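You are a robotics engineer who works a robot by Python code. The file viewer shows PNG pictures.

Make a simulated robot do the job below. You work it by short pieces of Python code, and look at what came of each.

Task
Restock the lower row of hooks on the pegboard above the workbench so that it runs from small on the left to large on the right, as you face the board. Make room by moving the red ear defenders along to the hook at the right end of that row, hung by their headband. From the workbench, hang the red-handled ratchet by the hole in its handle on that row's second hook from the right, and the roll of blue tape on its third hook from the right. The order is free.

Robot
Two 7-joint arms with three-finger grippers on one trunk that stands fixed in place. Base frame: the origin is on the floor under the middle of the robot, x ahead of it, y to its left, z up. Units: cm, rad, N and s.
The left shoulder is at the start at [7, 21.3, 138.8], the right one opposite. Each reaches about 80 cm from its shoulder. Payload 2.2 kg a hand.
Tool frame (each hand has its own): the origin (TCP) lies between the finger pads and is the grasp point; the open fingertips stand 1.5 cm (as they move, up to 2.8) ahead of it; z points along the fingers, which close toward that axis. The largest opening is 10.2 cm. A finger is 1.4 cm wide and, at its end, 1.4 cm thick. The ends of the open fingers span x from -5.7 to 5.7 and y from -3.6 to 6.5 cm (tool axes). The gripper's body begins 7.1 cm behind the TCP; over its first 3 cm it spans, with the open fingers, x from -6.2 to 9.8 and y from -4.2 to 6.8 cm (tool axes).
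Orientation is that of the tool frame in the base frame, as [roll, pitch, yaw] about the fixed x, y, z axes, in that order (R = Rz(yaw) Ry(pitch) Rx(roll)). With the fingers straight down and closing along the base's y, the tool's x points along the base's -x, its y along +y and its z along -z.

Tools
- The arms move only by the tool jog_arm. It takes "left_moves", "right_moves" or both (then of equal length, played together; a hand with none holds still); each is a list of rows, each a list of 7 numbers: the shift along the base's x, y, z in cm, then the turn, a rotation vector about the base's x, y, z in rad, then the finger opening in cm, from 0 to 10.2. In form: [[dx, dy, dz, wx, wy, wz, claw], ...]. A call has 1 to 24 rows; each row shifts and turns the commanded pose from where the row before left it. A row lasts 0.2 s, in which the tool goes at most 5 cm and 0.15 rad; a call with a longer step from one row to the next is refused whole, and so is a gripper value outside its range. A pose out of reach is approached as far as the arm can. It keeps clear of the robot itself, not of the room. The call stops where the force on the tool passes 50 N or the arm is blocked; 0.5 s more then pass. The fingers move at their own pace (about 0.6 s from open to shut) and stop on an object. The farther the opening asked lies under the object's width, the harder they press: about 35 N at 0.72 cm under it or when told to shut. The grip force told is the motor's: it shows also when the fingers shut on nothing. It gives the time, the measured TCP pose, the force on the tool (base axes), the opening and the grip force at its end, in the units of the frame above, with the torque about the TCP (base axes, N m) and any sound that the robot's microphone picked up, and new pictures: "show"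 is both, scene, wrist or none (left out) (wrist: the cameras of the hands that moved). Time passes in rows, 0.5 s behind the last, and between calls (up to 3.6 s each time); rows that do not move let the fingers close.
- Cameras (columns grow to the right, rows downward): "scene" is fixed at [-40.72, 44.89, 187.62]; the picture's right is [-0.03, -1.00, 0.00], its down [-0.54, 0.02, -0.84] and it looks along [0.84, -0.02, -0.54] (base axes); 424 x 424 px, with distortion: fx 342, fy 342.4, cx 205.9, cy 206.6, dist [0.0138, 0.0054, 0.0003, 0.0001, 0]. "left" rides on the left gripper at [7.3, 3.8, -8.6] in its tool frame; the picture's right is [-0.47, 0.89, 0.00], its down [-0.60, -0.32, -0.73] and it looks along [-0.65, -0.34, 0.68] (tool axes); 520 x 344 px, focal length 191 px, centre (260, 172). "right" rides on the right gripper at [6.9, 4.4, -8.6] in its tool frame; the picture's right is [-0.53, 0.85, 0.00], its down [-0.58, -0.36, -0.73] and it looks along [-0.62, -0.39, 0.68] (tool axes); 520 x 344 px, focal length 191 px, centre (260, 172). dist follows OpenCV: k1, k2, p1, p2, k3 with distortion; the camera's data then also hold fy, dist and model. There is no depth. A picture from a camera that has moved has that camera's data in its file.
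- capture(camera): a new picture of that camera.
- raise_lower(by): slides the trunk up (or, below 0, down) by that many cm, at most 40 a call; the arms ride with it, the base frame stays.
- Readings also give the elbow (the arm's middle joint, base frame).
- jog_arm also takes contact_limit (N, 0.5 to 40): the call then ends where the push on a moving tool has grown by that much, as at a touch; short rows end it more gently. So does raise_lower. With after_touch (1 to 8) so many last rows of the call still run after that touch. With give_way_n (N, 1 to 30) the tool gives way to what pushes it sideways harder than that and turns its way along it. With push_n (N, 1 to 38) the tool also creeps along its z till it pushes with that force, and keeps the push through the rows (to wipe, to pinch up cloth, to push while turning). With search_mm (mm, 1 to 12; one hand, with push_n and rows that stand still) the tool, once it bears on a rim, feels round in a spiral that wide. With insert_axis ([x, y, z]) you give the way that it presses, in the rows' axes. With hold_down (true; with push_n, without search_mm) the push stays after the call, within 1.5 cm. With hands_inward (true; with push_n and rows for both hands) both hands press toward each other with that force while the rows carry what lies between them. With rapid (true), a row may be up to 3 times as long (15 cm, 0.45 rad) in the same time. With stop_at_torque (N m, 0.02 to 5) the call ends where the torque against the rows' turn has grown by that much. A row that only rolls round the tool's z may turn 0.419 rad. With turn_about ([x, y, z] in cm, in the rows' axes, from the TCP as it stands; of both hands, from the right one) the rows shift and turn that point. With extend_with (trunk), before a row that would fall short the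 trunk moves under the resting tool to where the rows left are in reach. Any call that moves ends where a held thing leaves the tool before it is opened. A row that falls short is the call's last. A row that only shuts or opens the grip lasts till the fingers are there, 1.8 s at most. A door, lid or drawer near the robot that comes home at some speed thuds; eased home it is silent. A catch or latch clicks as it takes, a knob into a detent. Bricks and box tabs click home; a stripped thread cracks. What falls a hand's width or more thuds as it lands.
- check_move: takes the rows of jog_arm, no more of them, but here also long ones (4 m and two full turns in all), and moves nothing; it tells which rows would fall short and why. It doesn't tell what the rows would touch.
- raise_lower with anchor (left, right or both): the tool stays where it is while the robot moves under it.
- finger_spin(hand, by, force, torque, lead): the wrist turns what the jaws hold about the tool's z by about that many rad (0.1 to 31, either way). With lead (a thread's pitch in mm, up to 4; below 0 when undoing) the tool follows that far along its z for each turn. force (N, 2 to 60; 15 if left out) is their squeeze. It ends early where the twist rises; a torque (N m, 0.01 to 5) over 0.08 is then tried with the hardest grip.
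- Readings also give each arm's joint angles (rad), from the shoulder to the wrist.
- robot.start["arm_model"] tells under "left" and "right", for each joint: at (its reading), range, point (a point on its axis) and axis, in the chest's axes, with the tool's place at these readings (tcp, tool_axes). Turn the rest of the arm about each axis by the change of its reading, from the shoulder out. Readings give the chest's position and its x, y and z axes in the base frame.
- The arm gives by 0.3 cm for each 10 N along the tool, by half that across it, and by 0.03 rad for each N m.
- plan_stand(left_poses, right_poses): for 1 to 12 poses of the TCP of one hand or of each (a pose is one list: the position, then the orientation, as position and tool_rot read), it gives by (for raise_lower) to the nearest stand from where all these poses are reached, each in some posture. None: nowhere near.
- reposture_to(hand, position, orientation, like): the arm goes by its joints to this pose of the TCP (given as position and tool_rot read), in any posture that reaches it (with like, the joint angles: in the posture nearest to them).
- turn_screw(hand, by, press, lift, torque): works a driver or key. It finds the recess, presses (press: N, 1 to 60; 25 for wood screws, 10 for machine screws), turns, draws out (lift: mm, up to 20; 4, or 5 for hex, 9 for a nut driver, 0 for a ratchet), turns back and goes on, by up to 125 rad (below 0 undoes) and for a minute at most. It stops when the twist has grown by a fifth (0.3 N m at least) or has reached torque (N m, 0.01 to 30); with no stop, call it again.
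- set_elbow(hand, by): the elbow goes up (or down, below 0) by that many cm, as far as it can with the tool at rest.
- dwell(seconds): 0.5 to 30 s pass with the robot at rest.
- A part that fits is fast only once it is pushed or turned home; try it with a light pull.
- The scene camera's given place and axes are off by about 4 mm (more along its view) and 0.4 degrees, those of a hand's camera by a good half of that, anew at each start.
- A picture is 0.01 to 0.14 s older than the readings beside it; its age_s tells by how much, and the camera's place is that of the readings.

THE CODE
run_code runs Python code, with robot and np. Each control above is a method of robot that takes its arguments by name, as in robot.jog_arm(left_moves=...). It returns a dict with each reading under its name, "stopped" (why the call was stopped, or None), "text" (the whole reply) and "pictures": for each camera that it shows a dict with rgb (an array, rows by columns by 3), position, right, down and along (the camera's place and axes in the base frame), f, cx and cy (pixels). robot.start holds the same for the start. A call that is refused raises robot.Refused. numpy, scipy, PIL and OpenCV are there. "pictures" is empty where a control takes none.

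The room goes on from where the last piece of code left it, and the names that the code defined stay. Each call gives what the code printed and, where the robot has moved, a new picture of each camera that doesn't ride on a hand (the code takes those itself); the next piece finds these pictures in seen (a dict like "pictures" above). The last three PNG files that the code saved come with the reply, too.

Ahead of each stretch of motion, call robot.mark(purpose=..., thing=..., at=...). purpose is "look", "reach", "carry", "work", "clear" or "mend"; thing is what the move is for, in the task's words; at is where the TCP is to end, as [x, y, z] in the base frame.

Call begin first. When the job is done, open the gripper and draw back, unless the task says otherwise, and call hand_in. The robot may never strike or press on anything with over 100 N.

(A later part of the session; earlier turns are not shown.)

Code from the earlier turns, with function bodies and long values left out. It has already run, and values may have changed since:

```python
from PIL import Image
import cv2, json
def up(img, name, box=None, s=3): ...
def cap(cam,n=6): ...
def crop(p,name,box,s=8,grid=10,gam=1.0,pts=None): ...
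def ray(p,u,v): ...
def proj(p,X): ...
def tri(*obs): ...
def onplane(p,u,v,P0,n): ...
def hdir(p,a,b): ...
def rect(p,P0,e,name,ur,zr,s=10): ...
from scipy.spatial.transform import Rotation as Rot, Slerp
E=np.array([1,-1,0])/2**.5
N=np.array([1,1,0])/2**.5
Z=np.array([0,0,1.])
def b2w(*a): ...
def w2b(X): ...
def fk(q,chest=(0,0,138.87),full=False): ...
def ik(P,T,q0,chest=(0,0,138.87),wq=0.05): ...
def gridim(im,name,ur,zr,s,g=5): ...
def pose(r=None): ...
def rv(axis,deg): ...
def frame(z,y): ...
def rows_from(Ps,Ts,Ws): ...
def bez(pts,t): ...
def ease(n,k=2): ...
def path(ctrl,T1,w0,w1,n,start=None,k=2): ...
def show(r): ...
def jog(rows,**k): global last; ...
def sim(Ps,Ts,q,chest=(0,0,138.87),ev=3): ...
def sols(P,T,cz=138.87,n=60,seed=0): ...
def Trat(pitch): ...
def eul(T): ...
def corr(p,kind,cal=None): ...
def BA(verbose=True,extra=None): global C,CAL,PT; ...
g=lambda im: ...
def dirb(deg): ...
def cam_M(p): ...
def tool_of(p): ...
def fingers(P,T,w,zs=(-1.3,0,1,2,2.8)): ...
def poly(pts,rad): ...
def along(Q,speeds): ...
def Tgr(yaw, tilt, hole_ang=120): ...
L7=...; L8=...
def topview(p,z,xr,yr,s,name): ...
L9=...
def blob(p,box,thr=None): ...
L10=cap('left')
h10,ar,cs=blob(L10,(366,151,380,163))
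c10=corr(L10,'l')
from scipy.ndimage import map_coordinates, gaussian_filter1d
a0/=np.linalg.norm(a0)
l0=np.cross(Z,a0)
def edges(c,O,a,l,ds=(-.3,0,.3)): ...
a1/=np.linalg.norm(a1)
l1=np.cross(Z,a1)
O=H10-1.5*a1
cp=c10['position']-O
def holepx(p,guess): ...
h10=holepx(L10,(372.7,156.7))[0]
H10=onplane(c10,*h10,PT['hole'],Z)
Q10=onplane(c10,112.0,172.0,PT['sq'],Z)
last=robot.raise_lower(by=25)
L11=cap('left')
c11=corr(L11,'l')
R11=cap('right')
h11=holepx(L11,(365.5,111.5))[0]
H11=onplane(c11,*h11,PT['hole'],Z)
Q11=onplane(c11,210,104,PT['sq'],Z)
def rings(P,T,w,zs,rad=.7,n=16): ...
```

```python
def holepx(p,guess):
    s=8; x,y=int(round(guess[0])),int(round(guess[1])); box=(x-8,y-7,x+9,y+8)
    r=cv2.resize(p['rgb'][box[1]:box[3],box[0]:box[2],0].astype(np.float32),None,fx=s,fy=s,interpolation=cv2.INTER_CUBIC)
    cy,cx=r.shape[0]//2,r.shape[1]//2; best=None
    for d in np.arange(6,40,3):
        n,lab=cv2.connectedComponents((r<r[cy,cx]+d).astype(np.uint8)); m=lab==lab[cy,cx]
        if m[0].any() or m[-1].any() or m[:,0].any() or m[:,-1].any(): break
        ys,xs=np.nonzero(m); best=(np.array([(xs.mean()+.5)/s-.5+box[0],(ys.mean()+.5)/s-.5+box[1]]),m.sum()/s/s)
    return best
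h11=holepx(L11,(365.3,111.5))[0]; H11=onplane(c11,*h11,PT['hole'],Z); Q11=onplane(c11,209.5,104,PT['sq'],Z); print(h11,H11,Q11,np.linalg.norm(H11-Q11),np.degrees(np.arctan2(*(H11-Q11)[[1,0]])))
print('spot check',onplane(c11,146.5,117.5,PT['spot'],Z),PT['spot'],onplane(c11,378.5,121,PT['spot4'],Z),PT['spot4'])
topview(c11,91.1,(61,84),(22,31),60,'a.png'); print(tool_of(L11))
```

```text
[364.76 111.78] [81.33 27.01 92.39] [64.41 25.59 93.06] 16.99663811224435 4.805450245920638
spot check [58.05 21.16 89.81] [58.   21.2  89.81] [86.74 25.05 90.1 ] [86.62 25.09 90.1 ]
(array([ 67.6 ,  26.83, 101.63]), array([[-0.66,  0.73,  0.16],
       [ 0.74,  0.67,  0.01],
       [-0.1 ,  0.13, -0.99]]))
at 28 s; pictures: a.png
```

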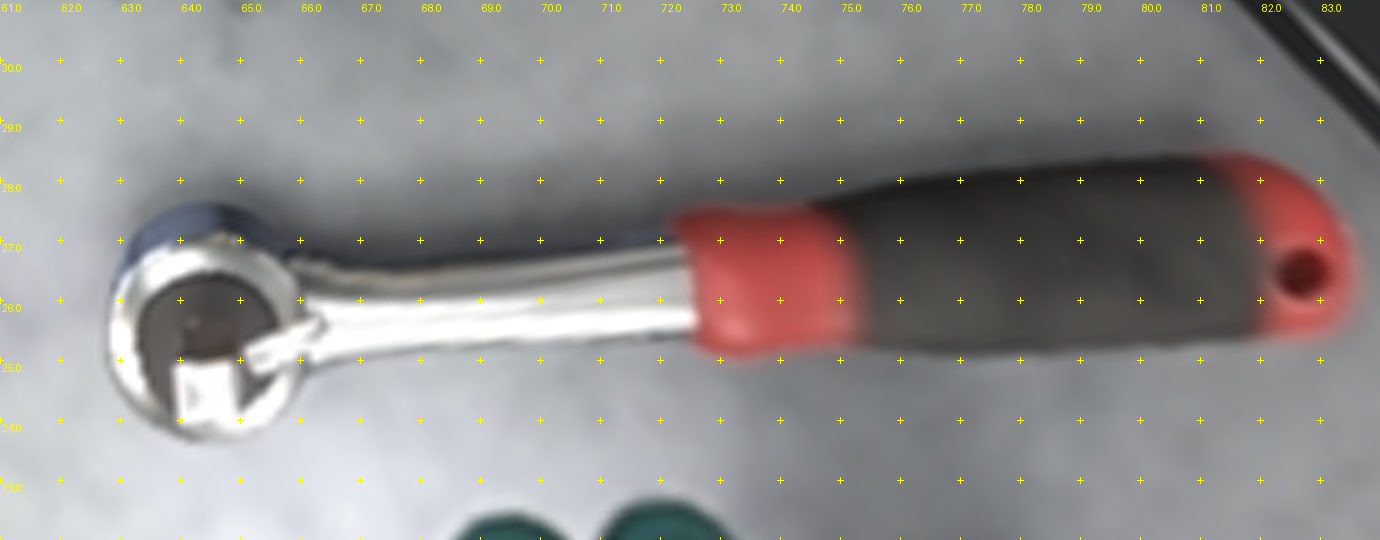

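```python
T_r=Tgr(4.8,12,121.5); G_r=np.array([69.15,26.5,93.1])
robot.mark(purpose='mend',thing='red-handled ratchet',at=list(map(float,G_r)))
st=tool_of(L11)
pa=path([G_r+[0,0,8.6]],T_r,4.2,4.2,3,start=st,k=0); rows=rows_from(*pa)
t=robot.check_move(left_moves=rows+[[0,0,-1.5,0,0,0,4]])['text']; print(t)
if 'every row' in t:
    jog(rows)
    last=robot.raise_lower(by=-7.8); show(last)
    L12=cap('left'); c12=corr(L12,'l'); print(tool_of(L12)[0]); crop(L12,'a.png',(0,0,520,344),s=3,grid=20,pts=[proj(c12,H11),proj(c12,Q11)])
```

```text
every row is in reach
stopped None t 29.5 
TCP [ 69.21  26.5  102.01] uwz [ 30.2   67.68 102.01] 
 x [-0.98  0.16 -0.11] y [0.14 0.97 0.18] z [ 0.13  0.16 -0.98] 
F(uwz) [1.13 0.42 0.4 ] M [-0.04  0.   -0.01] width 4.0 0.0 
q [1.508, 0.269, -1.203, 0.414, 1.18, -1.449, -0.817] elbow [36.79, 26.82, 121.34] chest [0.04, 0.04, 122.4]
stopped None t 31.1 
TCP [69.16 26.57 94.32] uwz [30.12 67.69 94.32] 
 x [-0.98  0.16 -0.11] y [0.14 0.97 0.18] z [ 0.13  0.16 -0.98] 
F(uwz) [-0.07  0.49 -0.7 ] M [ 0.04  0.01 -0.02] width 4.0 0.0 
q [1.506, 0.265, -1.19, 0.408, 1.169, -1.45, -0.819] elbow [36.59, 26.58, 113.92] chest [-0.03, -0.07, 114.72]
[69.13 26.63 94.23]
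at 31 s; pictures: scene, a.png
```

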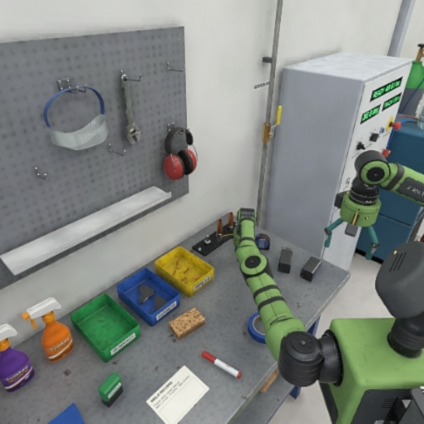

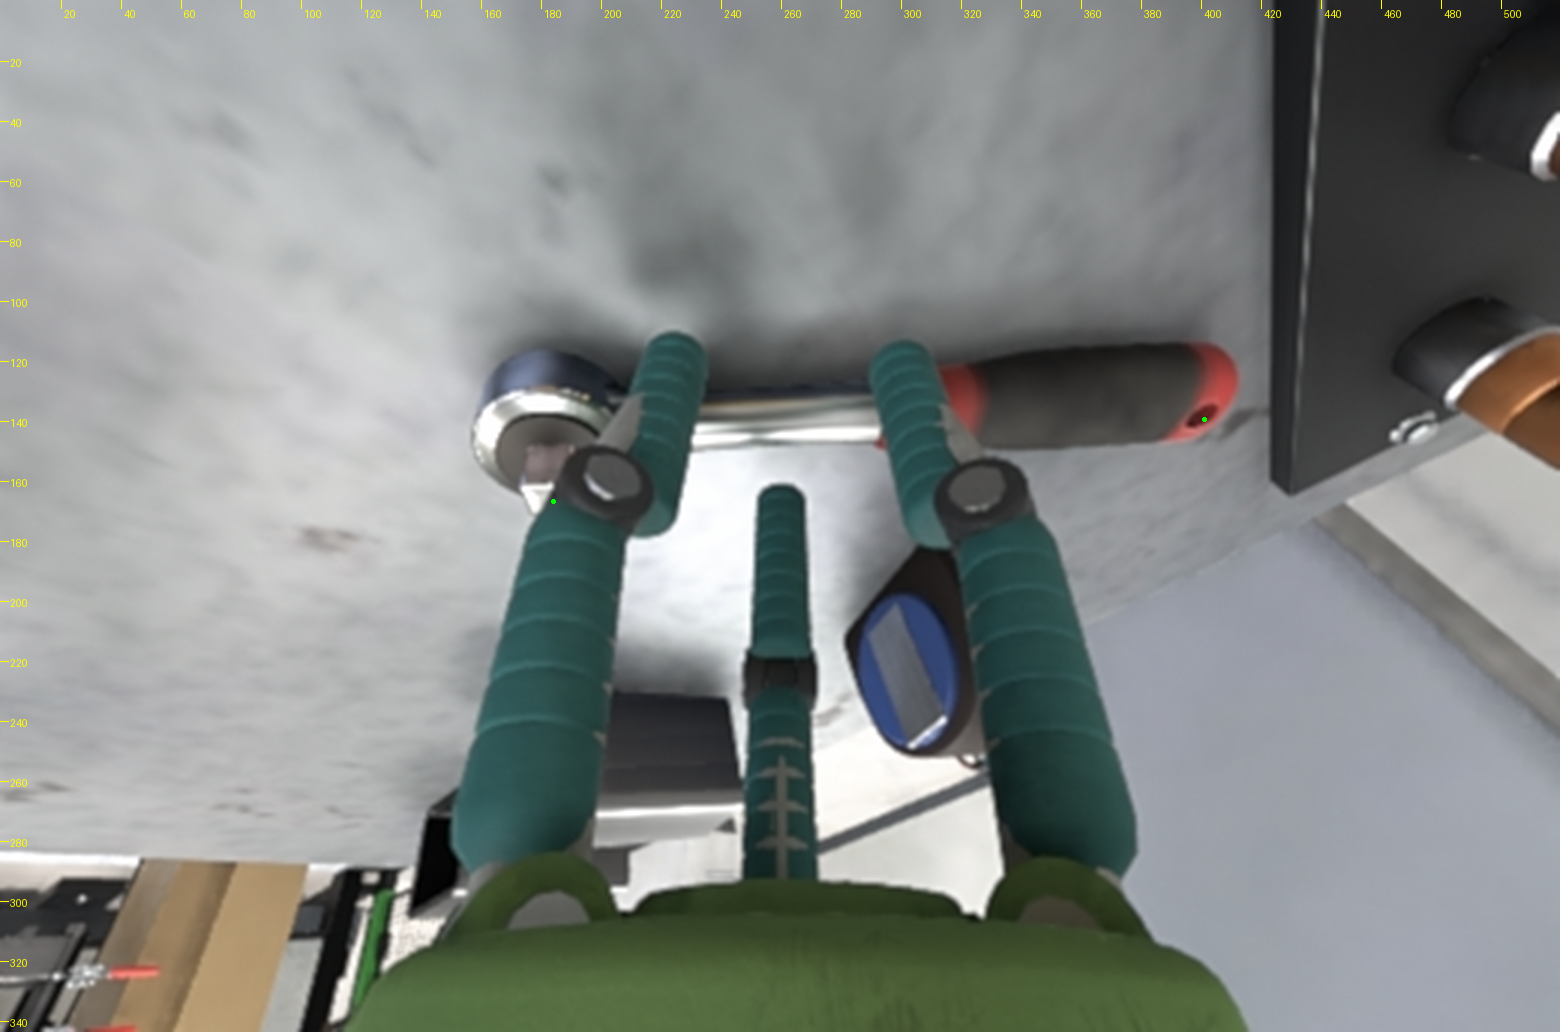

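```python
rows=[[0,-0.05,-0.4,0,0,0,3.1],[0,-0.05,-0.3,0,0,0,3.1]]+[[0,0,-0.12,0,0,0,3.1]]*14
jog(rows,contact_limit=3)
L13=cap('left'); c13=corr(L13,'l'); print(tool_of(L13)[0]); crop(L13,'a.png',(0,0,520,344),s=3,grid=20,pts=[proj(c13,H11),proj(c13,Q11)])
```

```text
stopped stopped in row 8 (left hand): the force on the tool changed by as much as was asked; the commanded pose now lies on the row's line, as far along as the tool got t 33.2 
TCP [69.22 26.5  93.27] uwz [30.21 67.68 93.27] 
 x [-0.98  0.16 -0.11] y [0.14 0.97 0.18] z [ 0.13  0.16 -0.98] 
F(uwz) [-0.49 -0.07  0.5 ] M [0.02 0.04 0.01] width 2.89 0.0 
q [1.487, 0.267, -1.189, 0.417, 1.162, -1.435, -0.813] elbow [36.78, 26.45, 113.08] chest [0.02, -0.06, 114.71]
[69.04 26.5  93.13]
at 33 s; pictures: scene, a.png
```

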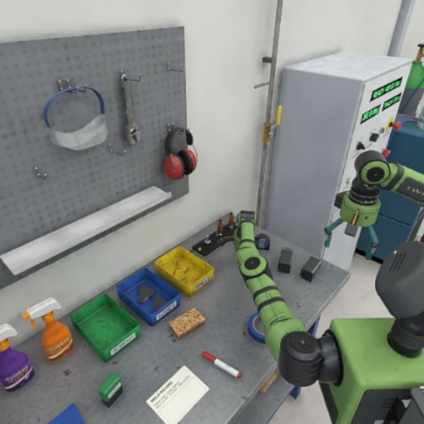

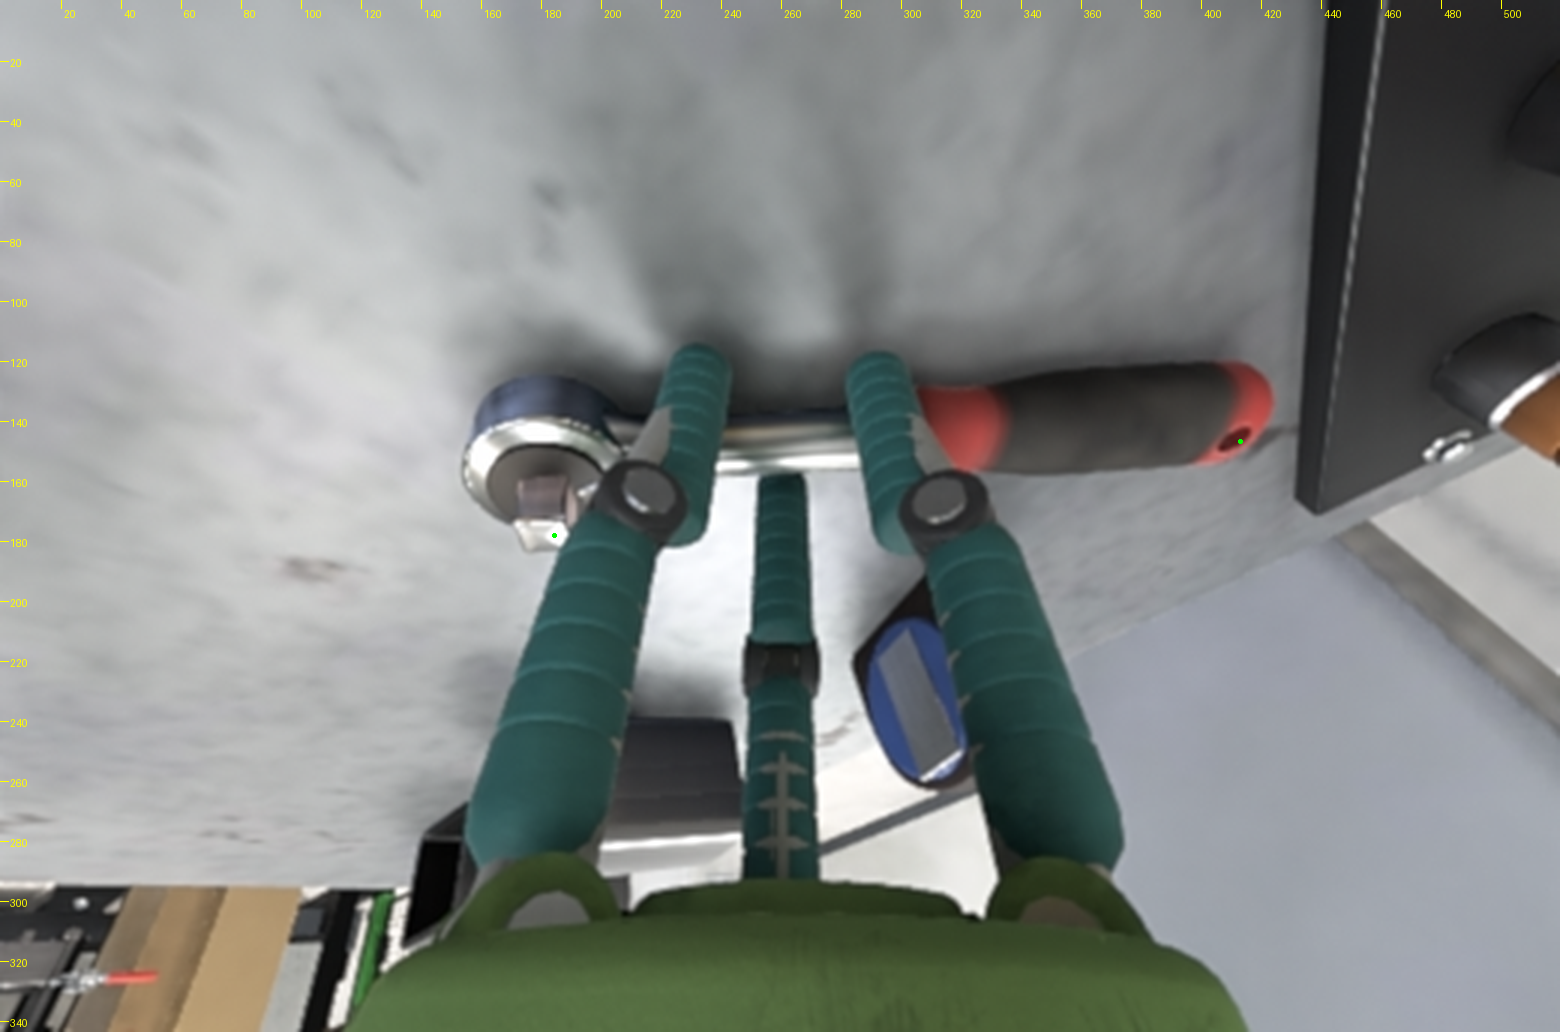

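```python
jog([[0,0,-0.05,0,0,0,0]])
L14=cap('left'); c14=corr(L14,'l'); print(tool_of(L14)[0])
robot.mark(purpose='carry',thing='red-handled ratchet',at=list(map(float,b2w(-9,85,134))))
jog([[-.1,0,.3,0,0,0,0],[-.2,0,.5,0,0,0,0],[-.2,0,.5,0,0,0,0],[-.1,0,.3,0,0,0,0],[0,0,0,0,0,0,0],[0,0,0,0,0,0,0]]); print(last['text'])
L15=cap('left'); print(tool_of(L15)[0])
crop(np.vstack([L13['rgb'][100:200],L14['rgb'][100:200],L15['rgb'][100:200]]),'a.png',(140,0,440,300),s=4)
```

```text
stopped None t 33.9 
TCP [69.24 26.47 93.28] uwz [30.24 67.68 93.28] 
 x [-0.98  0.16 -0.11] y [0.14 0.97 0.18] z [ 0.13  0.16 -0.98] 
F(uwz) [ 0.64 -0.64  1.4 ] M [ 0.01 -0.08  0.08] width 2.21 34.5 
q [1.485, 0.267, -1.187, 0.417, 1.162, -1.433, -0.81] elbow [37.03, 26.51, 113.22] chest [-0.0, -0.09, 114.72]
[69.08 26.27 93.24]
stopped None t 35.1 
TCP [68.57 26.3  94.69] uwz [29.89 67.08 94.69] 
 x [-0.98  0.16 -0.11] y [0.14 0.97 0.18] z [ 0.13  0.16 -0.98] 
F(uwz) [ 0.78  0.64 -2.2 ] M [ 0.04  0.01 -0.03] width 2.16 34.2 
q [1.485, 0.332, -1.182, 0.56, 1.161, -1.489, -0.745] elbow [36.39, 28.42, 113.35] chest [0.07, -0.09, 114.64]
time_s: 35.1
left_position: [68.57, 26.3, 94.69]
left_tool_rot: [2.962, 0.108, 2.197]
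left_force: [1.0, -0.1, -2.2]
left_mean force: [0.15, 0.16, -1.94]
left_torque: [0.03, -0.02, -0.03]
left_width: 2.16
left_finger_force: 34.2
left_joint angles: [1.485, 0.332, -1.182, 0.56, 1.161, -1.489, -0.745]
left_elbow: [36.39, 28.42, 113.35]
right_position: [28.23, 5.06, 132.06]
right_tool_rot: [3.14, 0.001, 3.138]
right_force: [-0.1, -0.2, 0.1]
right_mean force: [-0.02, 0.17, -0.16]
right_torque: [0.02, 0.01, -0.03]
right_width: 9.96
right_finger_force: 0.0
right_joint angles: [2.625, 0.024, -1.545, 1.183, -0.557, 1.936, -1.759]
right_elbow: [22.11, -19.19, 141.07]
left joints allow a turn about the tool's z of: [2.269, -3.84]
trunk travel left (down, up): [-68.5, 25.5]
chest position: [0.07, -0.09, 114.64]
chest axes: [[1.0, 0.0, -0.0004], [0.0, 1.0, -0.0001], [0.0004, 0.0001, 1.0]]
[68.53 26.35 94.61]
at 35 s; pictures: scene, a.png
```

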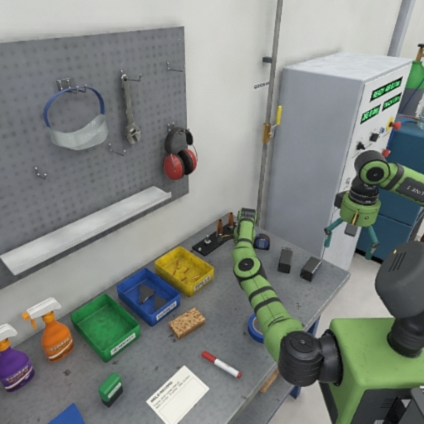

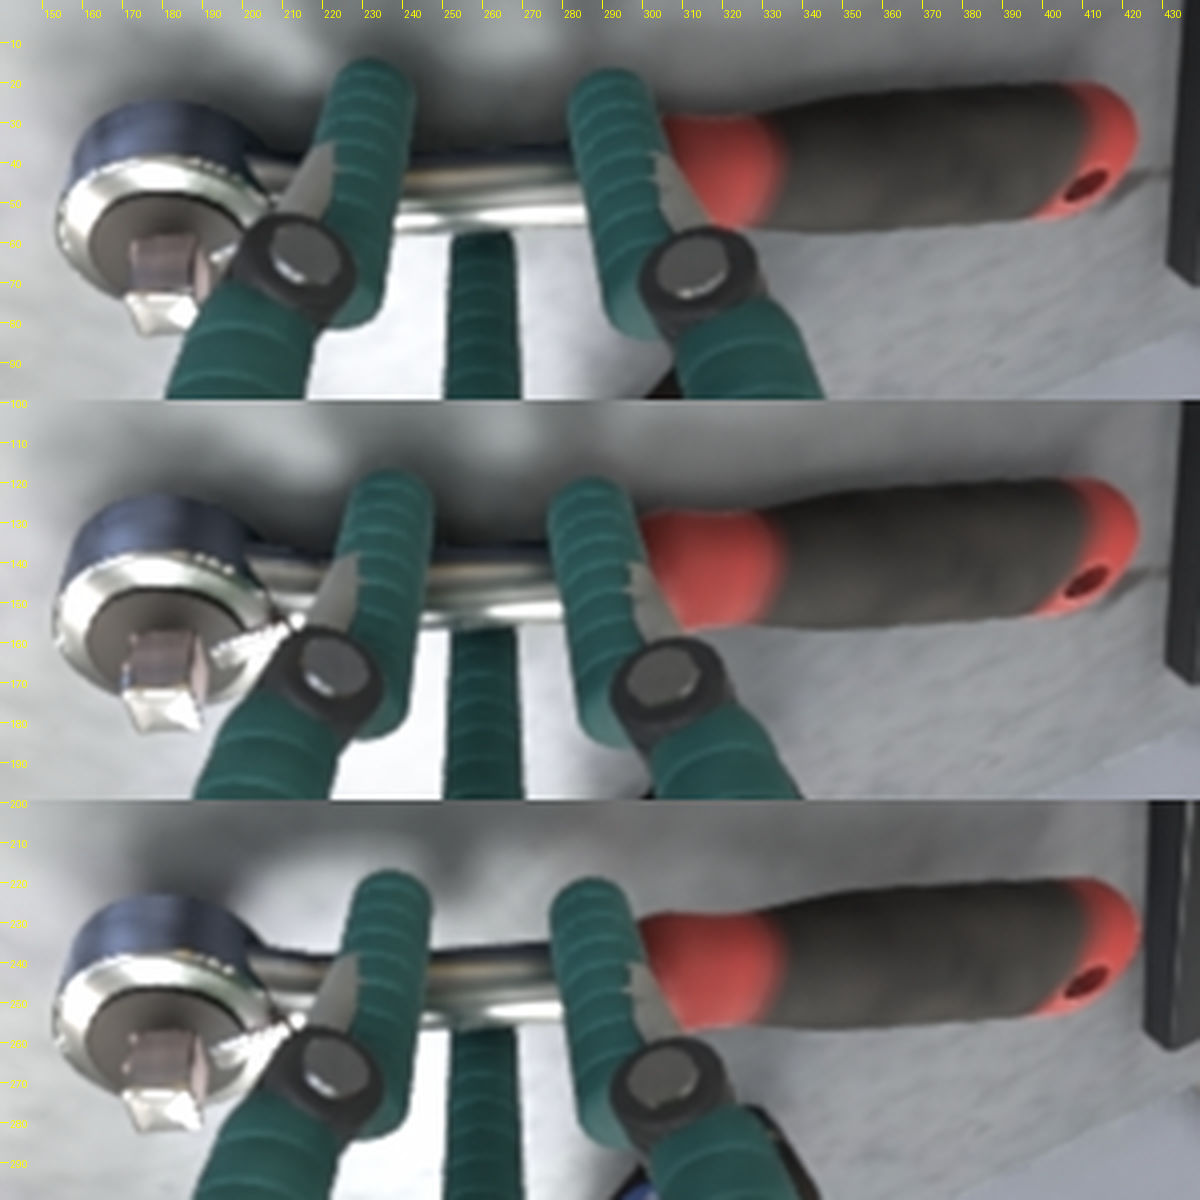

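```python
hs={k:holepx(p,gs)[0] for k,p,gs in [(12,L12,(400.5,138)),(13,L13,(411.3,145.7)),(14,L14,(411.3,145)),(15,L15,(411,145.3))]}; print(hs)
print(tri((c11,*h11),(c12,*hs[12]),(c13,*hs[13])))
for c,k in [(c12,12),(c13,13),(c14,14)]: print(onplane(c,*hs[k],PT['hole'],Z))
H14=onplane(c14,*hs[14],PT['hole'],Z); Q14=onplane(c14,180,176.7,PT['sq'],Z); print(H14,Q14,np.linalg.norm(H14-Q14))
P14,T14=tool_of(L14)
a1=H14-Q14; a1[2]=0; a1/=np.linalg.norm(a1); a1=rv(np.cross(a1,Z),1.0)@a1; h1=-Z-a1*(-Z@a1); h1/=np.linalg.norm(h1)
Ht=T14.T@(H14-P14); At=T14.T@a1; ht=T14.T@h1; Qt=T14.T@(Q14-P14); print(a1,h1,Ht,At,ht)
last=robot.raise_lower(by=25); show(last)
L16=cap('left'); print(holepx(L16,hs[15]))
crop(np.vstack([L15['rgb'][100:200],L16['rgb'][100:200]]),'a.png',(140,0,440,200),s=4)
R16=cap('right'); crop(R16,'b.png',(0,0,520,344),s=3,grid=20)
```

```text
{12: array([399.5, 138.4]), 13: array([410.51, 146.05]), 14: array([410.53, 145.27]), 15: array([410.51, 145.36])}
(array([81.72, 26.8 , 91.98]), [[-0.4, 0.2], [-0.0, 0.0], [0.6, -0.4]])
[81.09 27.11 92.39]
[80.99 27.09 92.39]
[81.16 26.87 92.39]
[81.16 26.87 92.39] [64.2  25.36 93.06] 17.035025066339088
[1.   0.09 0.02] [ 0.02  0.   -1.  ] [-6.48  9.68  3.36] [-0.51  0.84  0.19] [ 0.1  -0.16  0.98]
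stopped None t 38.8 
TCP [ 68.58  26.46 119.65] uwz [ 29.78  67.2  119.65] 
 x [-0.98  0.16 -0.11] y [0.14 0.97 0.18] z [ 0.13  0.16 -0.98] 
F(uwz) [ 0.35  0.78 -2.5 ] M [ 0.03  0.03 -0.02] width 2.16 35.1 
q [1.484, 0.33, -1.185, 0.557, 1.162, -1.485, -0.747] elbow [36.49, 28.54, 138.33] chest [0.06, 0.04, 139.84]
(array([410.03, 145.64]), np.float64(30.78125))
at 39 s; pictures: scene, a.png, b.png
```

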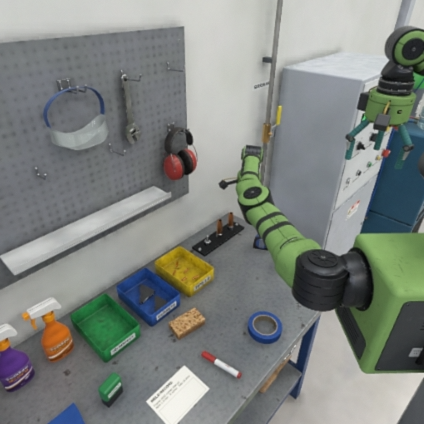

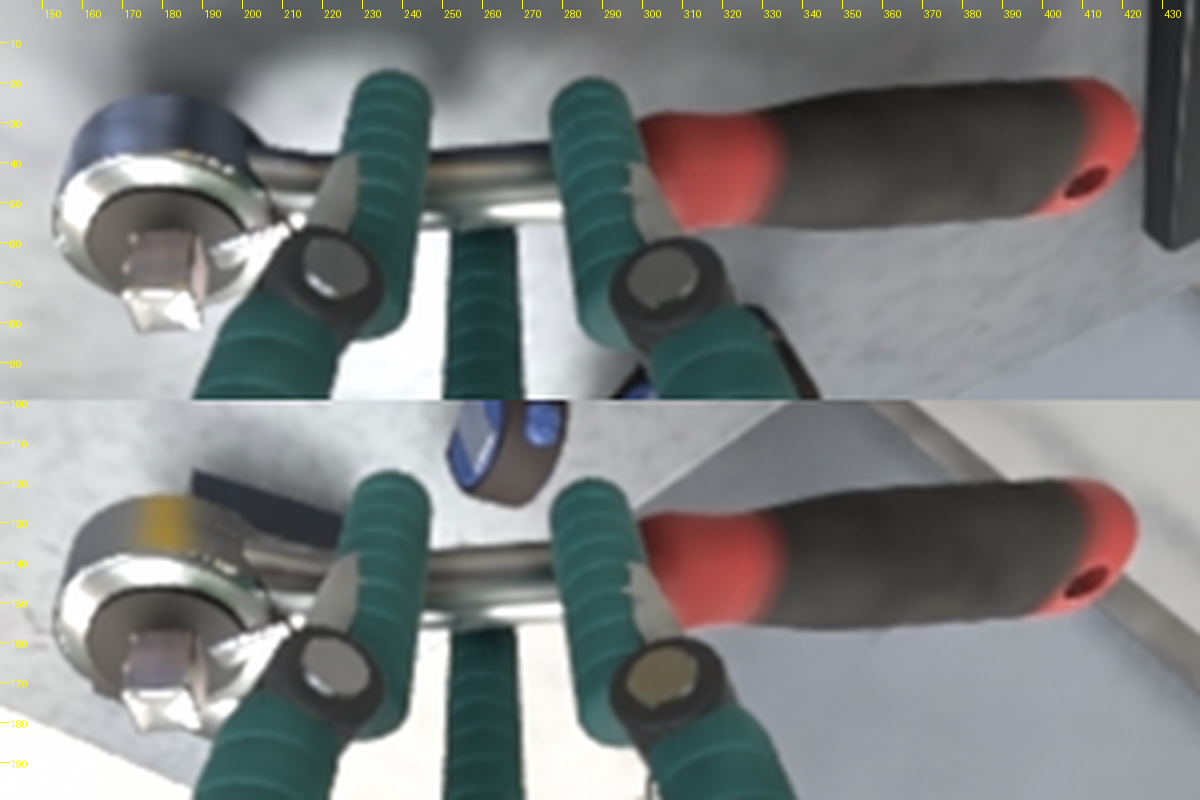

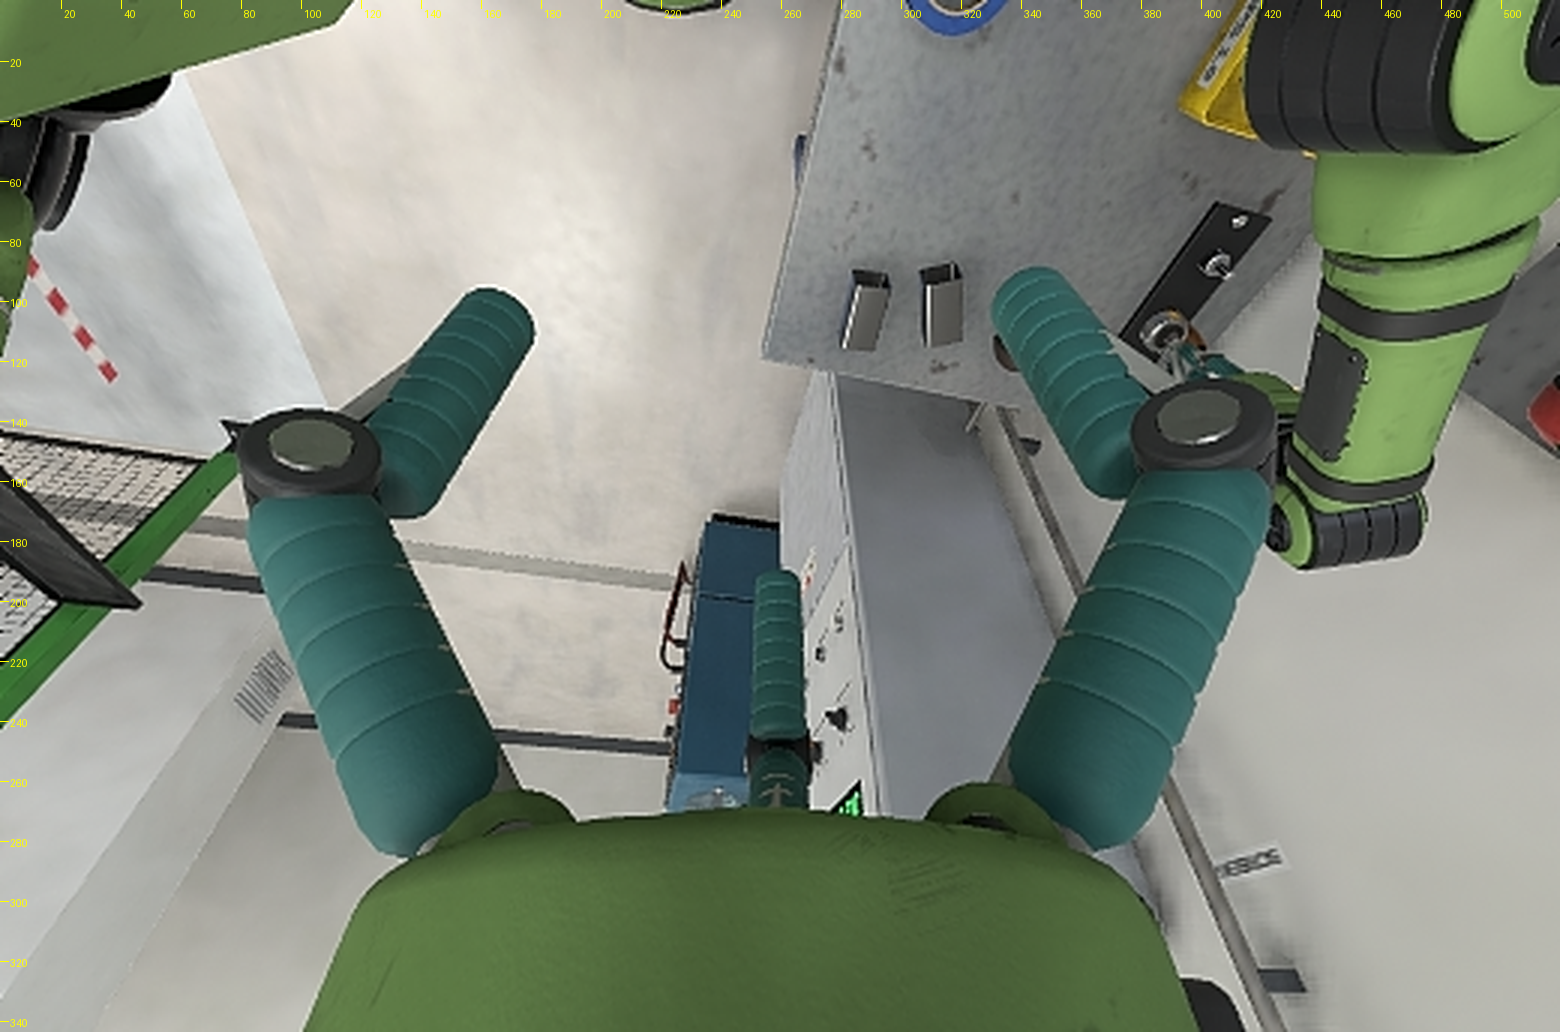

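```python
RF=np.array([At,np.cross(ht,At),ht]).T   # ratchet axes in tool
Mt=Ht+1.1*ht
def rpose(M,phi,psi=0):
    f=np.radians(phi); h=b2w(0,np.cos(f),-np.sin(f)); a=rv(h,psi)@b2w(0,np.sin(f),np.cos(f))
    T=np.array([a,np.cross(h,a),h]).T@RF.T
    return M-T@Mt,T
TIP,BEND,KNEE=PT['h2tip'],PT['h2bend'],PT['h2knee']
dt=b2w(0,-np.cos(np.radians(62)),np.sin(np.radians(62)))
P1,T1=rpose(TIP+3.9*dt,60); print(w2b(P1))
st=tool_of(L16)
pa=path([b2w(15,62,134),b2w(-6,62,147),P1],T1,0,0,17,start=st,k=3); rows=rows_from(*pa)
print(np.linalg.norm(np.array(rows)[:,:3],axis=1).max())
seq=[(P1,T1),rpose(BEND+1.0*dt,60),rpose(BEND,32,-8),rpose(BEND+1.2*N,4,-16),rpose(BEND+4*N,3,0)]
more=rows_from([s[0] for s in seq],[s[1] for s in seq],[0]*5)
print([w2b(s[0]) for s in seq])
print(robot.check_move(left_moves=rows+more)['text'])
q=sim(pa[0],pa[1],np.array(last['left_joint angles']),(0,0,139.8)); sim([s[0] for s in seq],[s[1] for s in seq],q,(0,0,139.8),1)
for P,T in list(zip(pa[0],pa[1]))[::2]: print(w2b(P+T@Mt))
```

```text
[ -9.06  71.15 146.16]
3.652391914223501
[array([ -9.06,  71.15, 146.16]), array([ -9.05,  73.36, 141.94]), array([ -7.37,  77.15, 136.17]), array([ -5.71,  83.58, 133.66]), array([ -9.05,  86.56, 133.28])]
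every row is in reach
0 [ 1.48  0.34 -1.18  0.57  1.16 -1.49 -0.74] 0.0 elbow [ 36.31  28.81 138.24]
3 [ 1.45  0.57 -1.17  1.03  1.15 -1.6  -0.48] 0.0 elbow [ 33.76  35.39 137.79]
6 [ 1.48  0.87 -1.1   1.53  1.17 -1.77 -0.19] 0.0 elbow [ 28.54  42.63 139.23]
9 [ 1.56  1.09 -1.02  1.78  1.2  -1.9  -0.06] 0.0 elbow [ 23.08  46.97 141.09]
12 [ 1.65  1.28 -0.95  1.85  1.19 -1.99 -0.09] 0.0 elbow [ 17.67  49.57 142.36]
15 [ 1.71  1.39 -0.92  1.73  1.07 -1.95 -0.24] 0.0 elbow [ 14.45  50.56 142.63]
17 [ 1.71  1.39 -0.93  1.66  1.02 -1.9  -0.27] 0.0 elbow [ 14.47  50.56 142.58]
0 [ 1.71  1.39 -0.93  1.66  1.02 -1.9  -0.27] 0.0 elbow [ 14.47  50.56 142.58]
1 [ 1.61  1.45 -0.98  1.66  1.04 -1.74 -0.24] 0.0 elbow [ 13.04  50.96 141.63]
2 [ 1.38  1.61 -1.25  1.94  0.49 -1.23  0.4 ] 0.0 elbow [  8.64  51.57 140.4 ]
3 [ 1.16  1.42 -1.39  1.65 -0.32 -1.11  1.13] 0.0 elbow [ 13.83  50.75 137.42]
4 [ 1.16  1.46 -1.42  1.5  -0.43 -0.92  1.01] 0.0 elbow [ 12.94  50.96 137.66]
[ 37.86  76.14 117.65]
[ 35.92  75.88 119.52]
[ 30.52  75.35 124.42]
[ 23.93  74.99 129.92]
[ 17.03  74.94 135.24]
[  9.87  75.31 140.32]
[  2.51  76.36 145.06]
[ -4.76  78.94 149.04]
[ -8.21  82.06 150.28]
at 39 s; pictures: scene
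```

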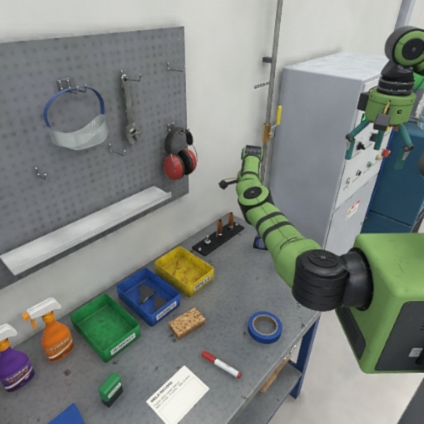

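```python
pa=path([b2w(15,64.5,132),b2w(-6,65,146),P1],T1,0,0,17,start=st,k=3); rows=rows_from(*pa)
robot.mark(purpose='carry',thing='red-handled ratchet',at=list(map(float,seq[-1][0])))
jog(rows); cmd=(P1,T1)
L17=cap('left'); S17=cap('scene',12); c17=corr(L17,'l'); P,T=tool_of(L17); print(w2b(P),np.degrees(Rot.from_matrix(T@T1.T).as_rotvec()),holepx(L17,hs[15]))
crop(L17,'a.png',(0,0,520,344),s=3,grid=20)
crop(L17,'b.png',(350,50,450,170),s=9,pts=[proj(c17,x) for x in (TIP,BEND,KNEE,P+T@Ht,P+T@(Ht+2.2*ht))])
crop(S17,'c.png',(100,115,170,185),s=14,pts=[proj(C['S'],x) for x in (TIP,BEND,KNEE,P+T@Ht,P+T@(Ht+2.2*ht))])
```

```text
stopped None t 42.7 
TCP [ 44.    56.62 146.32] uwz [ -8.92  71.15 146.32] 
 x [-0.85 -0.39 -0.34] y [-0.52  0.64  0.56] z [-0.    0.66 -0.75] 
F(uwz) [ 0.42 -0.42 -2.3 ] M [-0.01  0.03 -0.03] width 2.16 34.3 
q [1.709, 1.377, -0.915, 1.656, 1.018, -1.909, -0.278] elbow [14.84, 50.4, 142.56] chest [0.01, 0.06, 139.71]
[ -8.89  71.09 146.14] [-0.24  0.05 -0.08] (array([410.96, 145.09]), np.float64(35.578125))
at 43 s; pictures: scene, a.png, b.png, c.png
```

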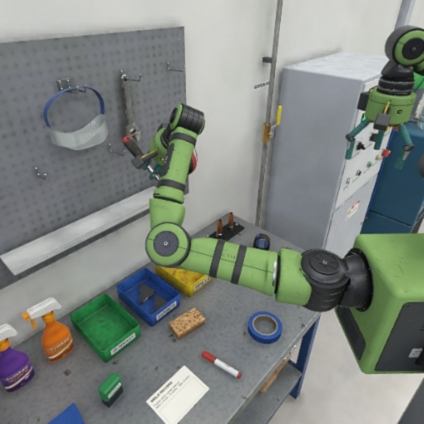

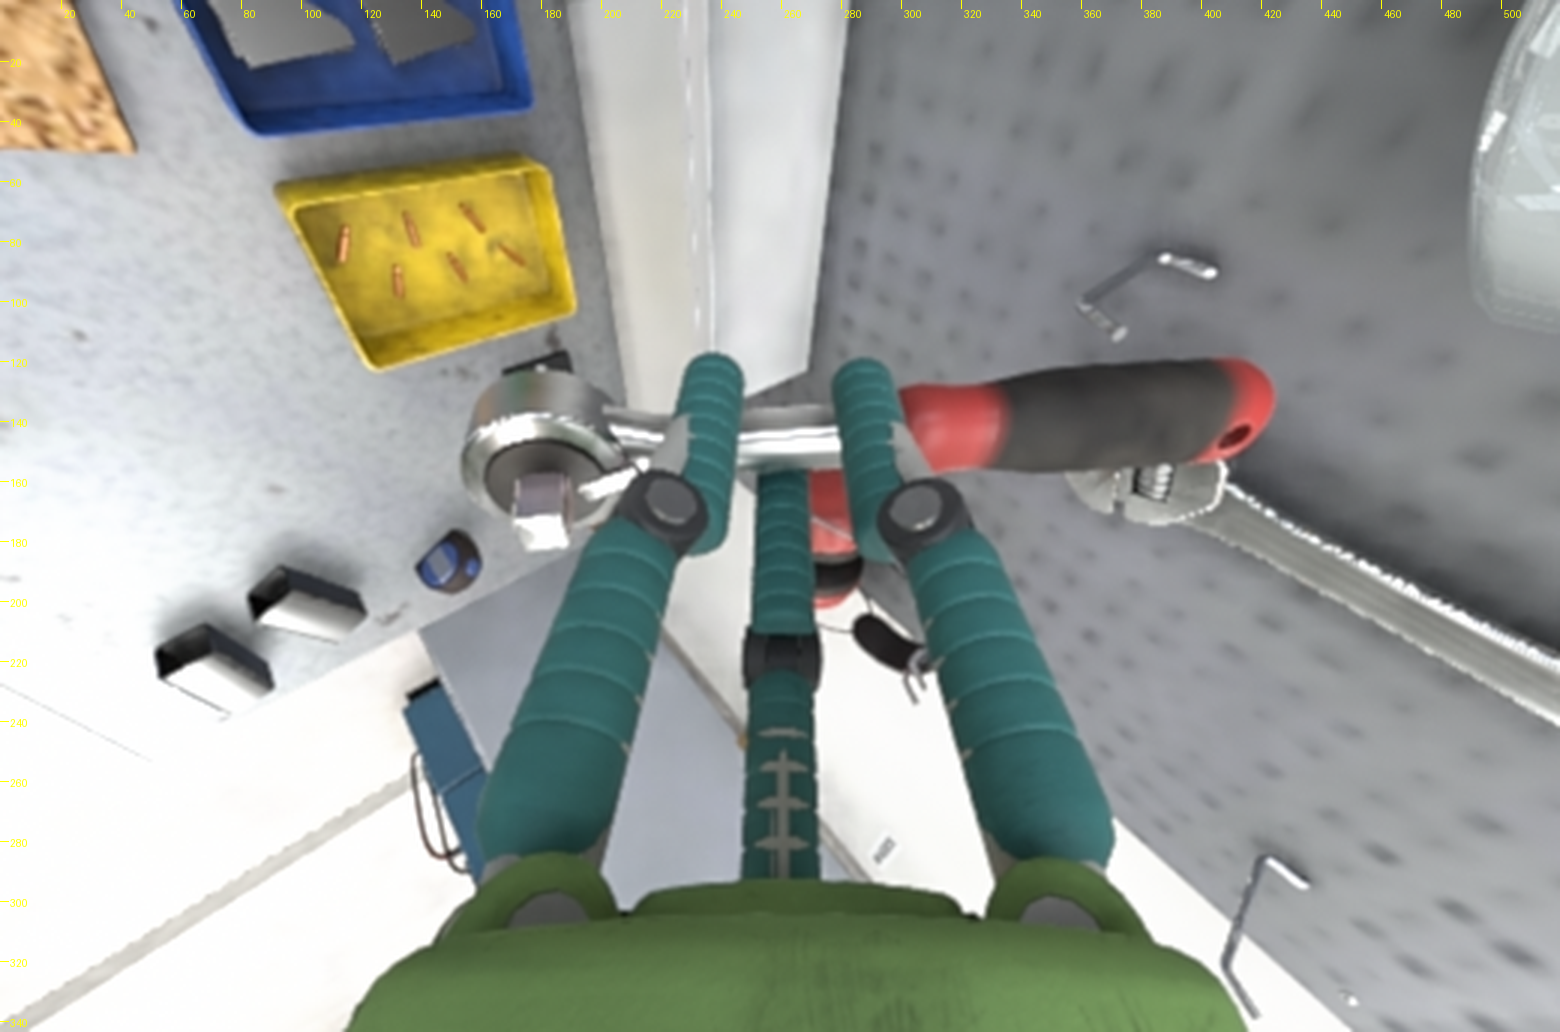

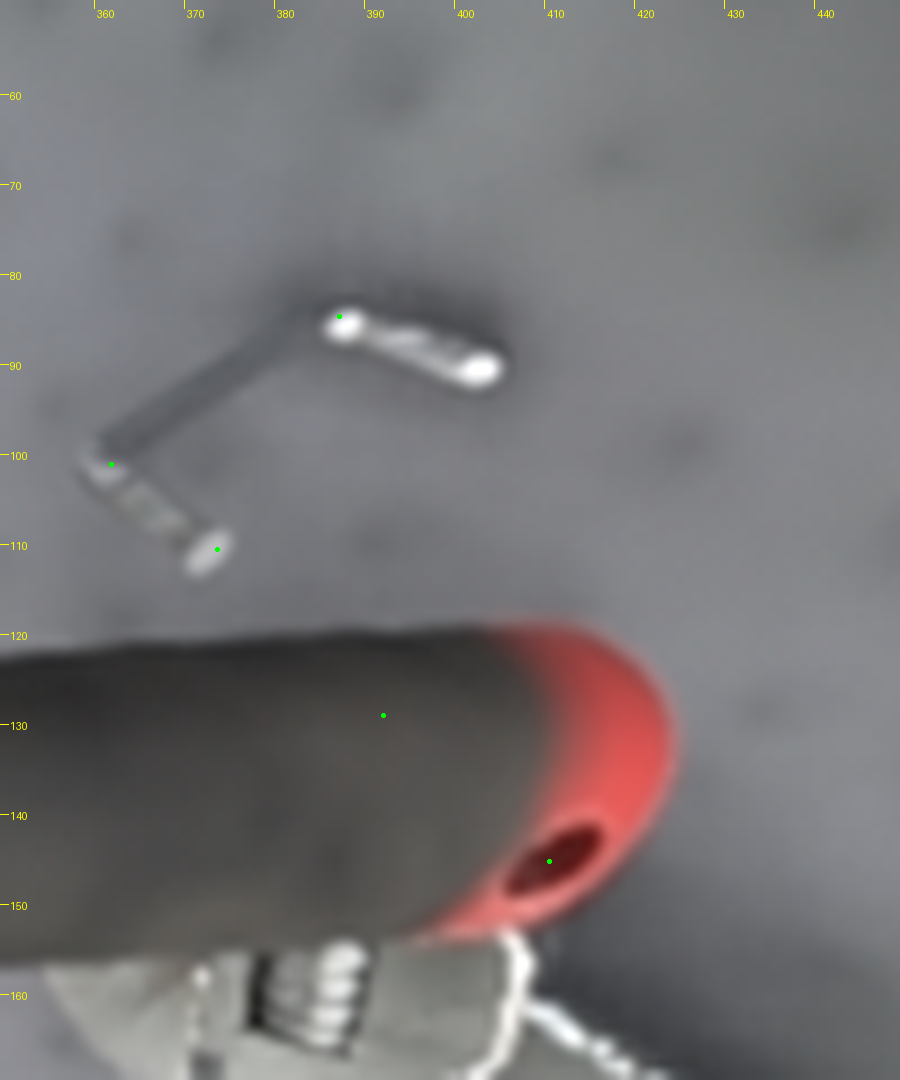

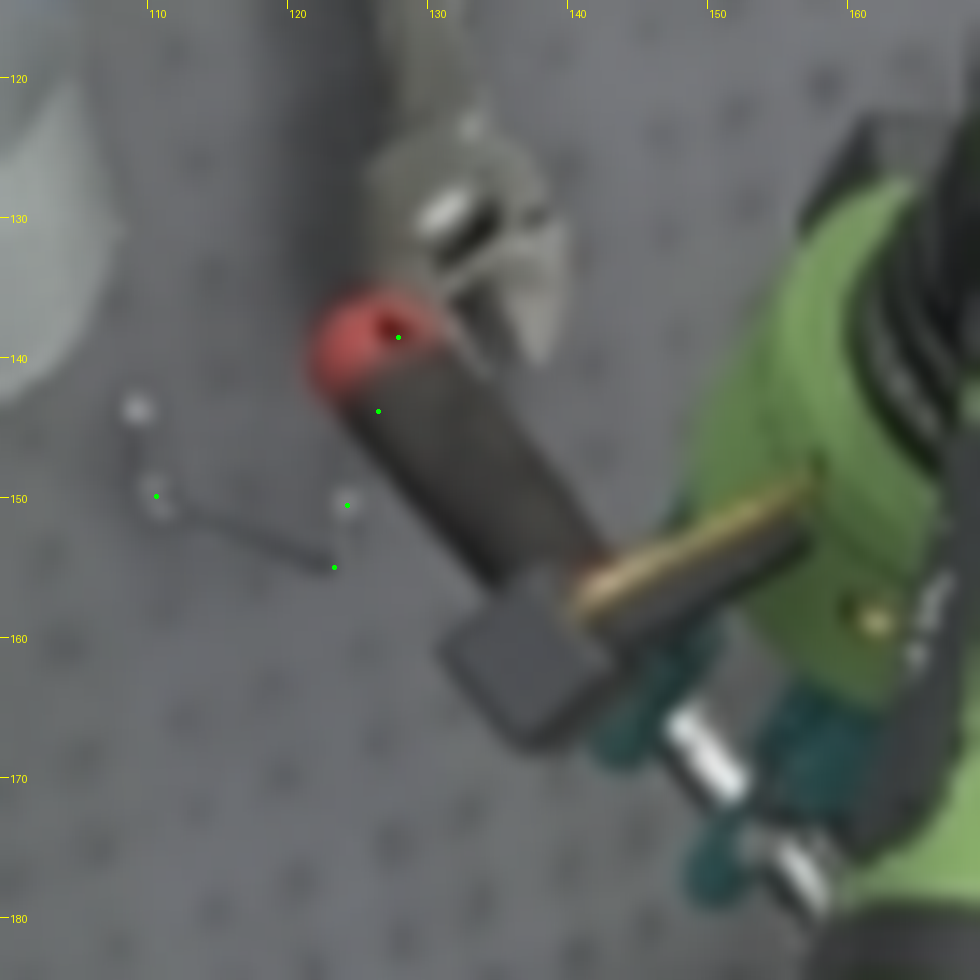

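```python
CT_P=np.array([7.33,3.75,-8.64])
tiles=[]
for p,gs in [(L8,(349,101)),(L9,(368,160)),(L11,(365,111)),(L12,(400,138)),(L13,(411,146)),(L14,(411,145)),(L17,(411,145)),(L7,(292,39))]:
    crop(p,'t.png',(gs[0]-10,gs[1]-10,gs[0]+11,gs[1]+11),s=18,grid=5,pts=[gs],gam=.8); tiles.append(np.array(Image.open('t.png')))
Image.fromarray(np.vstack([np.hstack(tiles[:4]),np.hstack(tiles[4:])])).save('a.png')
crop(L17,'b.png',(280,195,450,344),s=7,pts=[proj(c17,PT[n]) for n in ('h3tipL','h3tipR','u3knee','u3bend')])
crop(S17,'c.png',(118,130,136,160),s=32,grid=2)
```

```text
at 43 s; pictures: a.png, b.png, c.png
```

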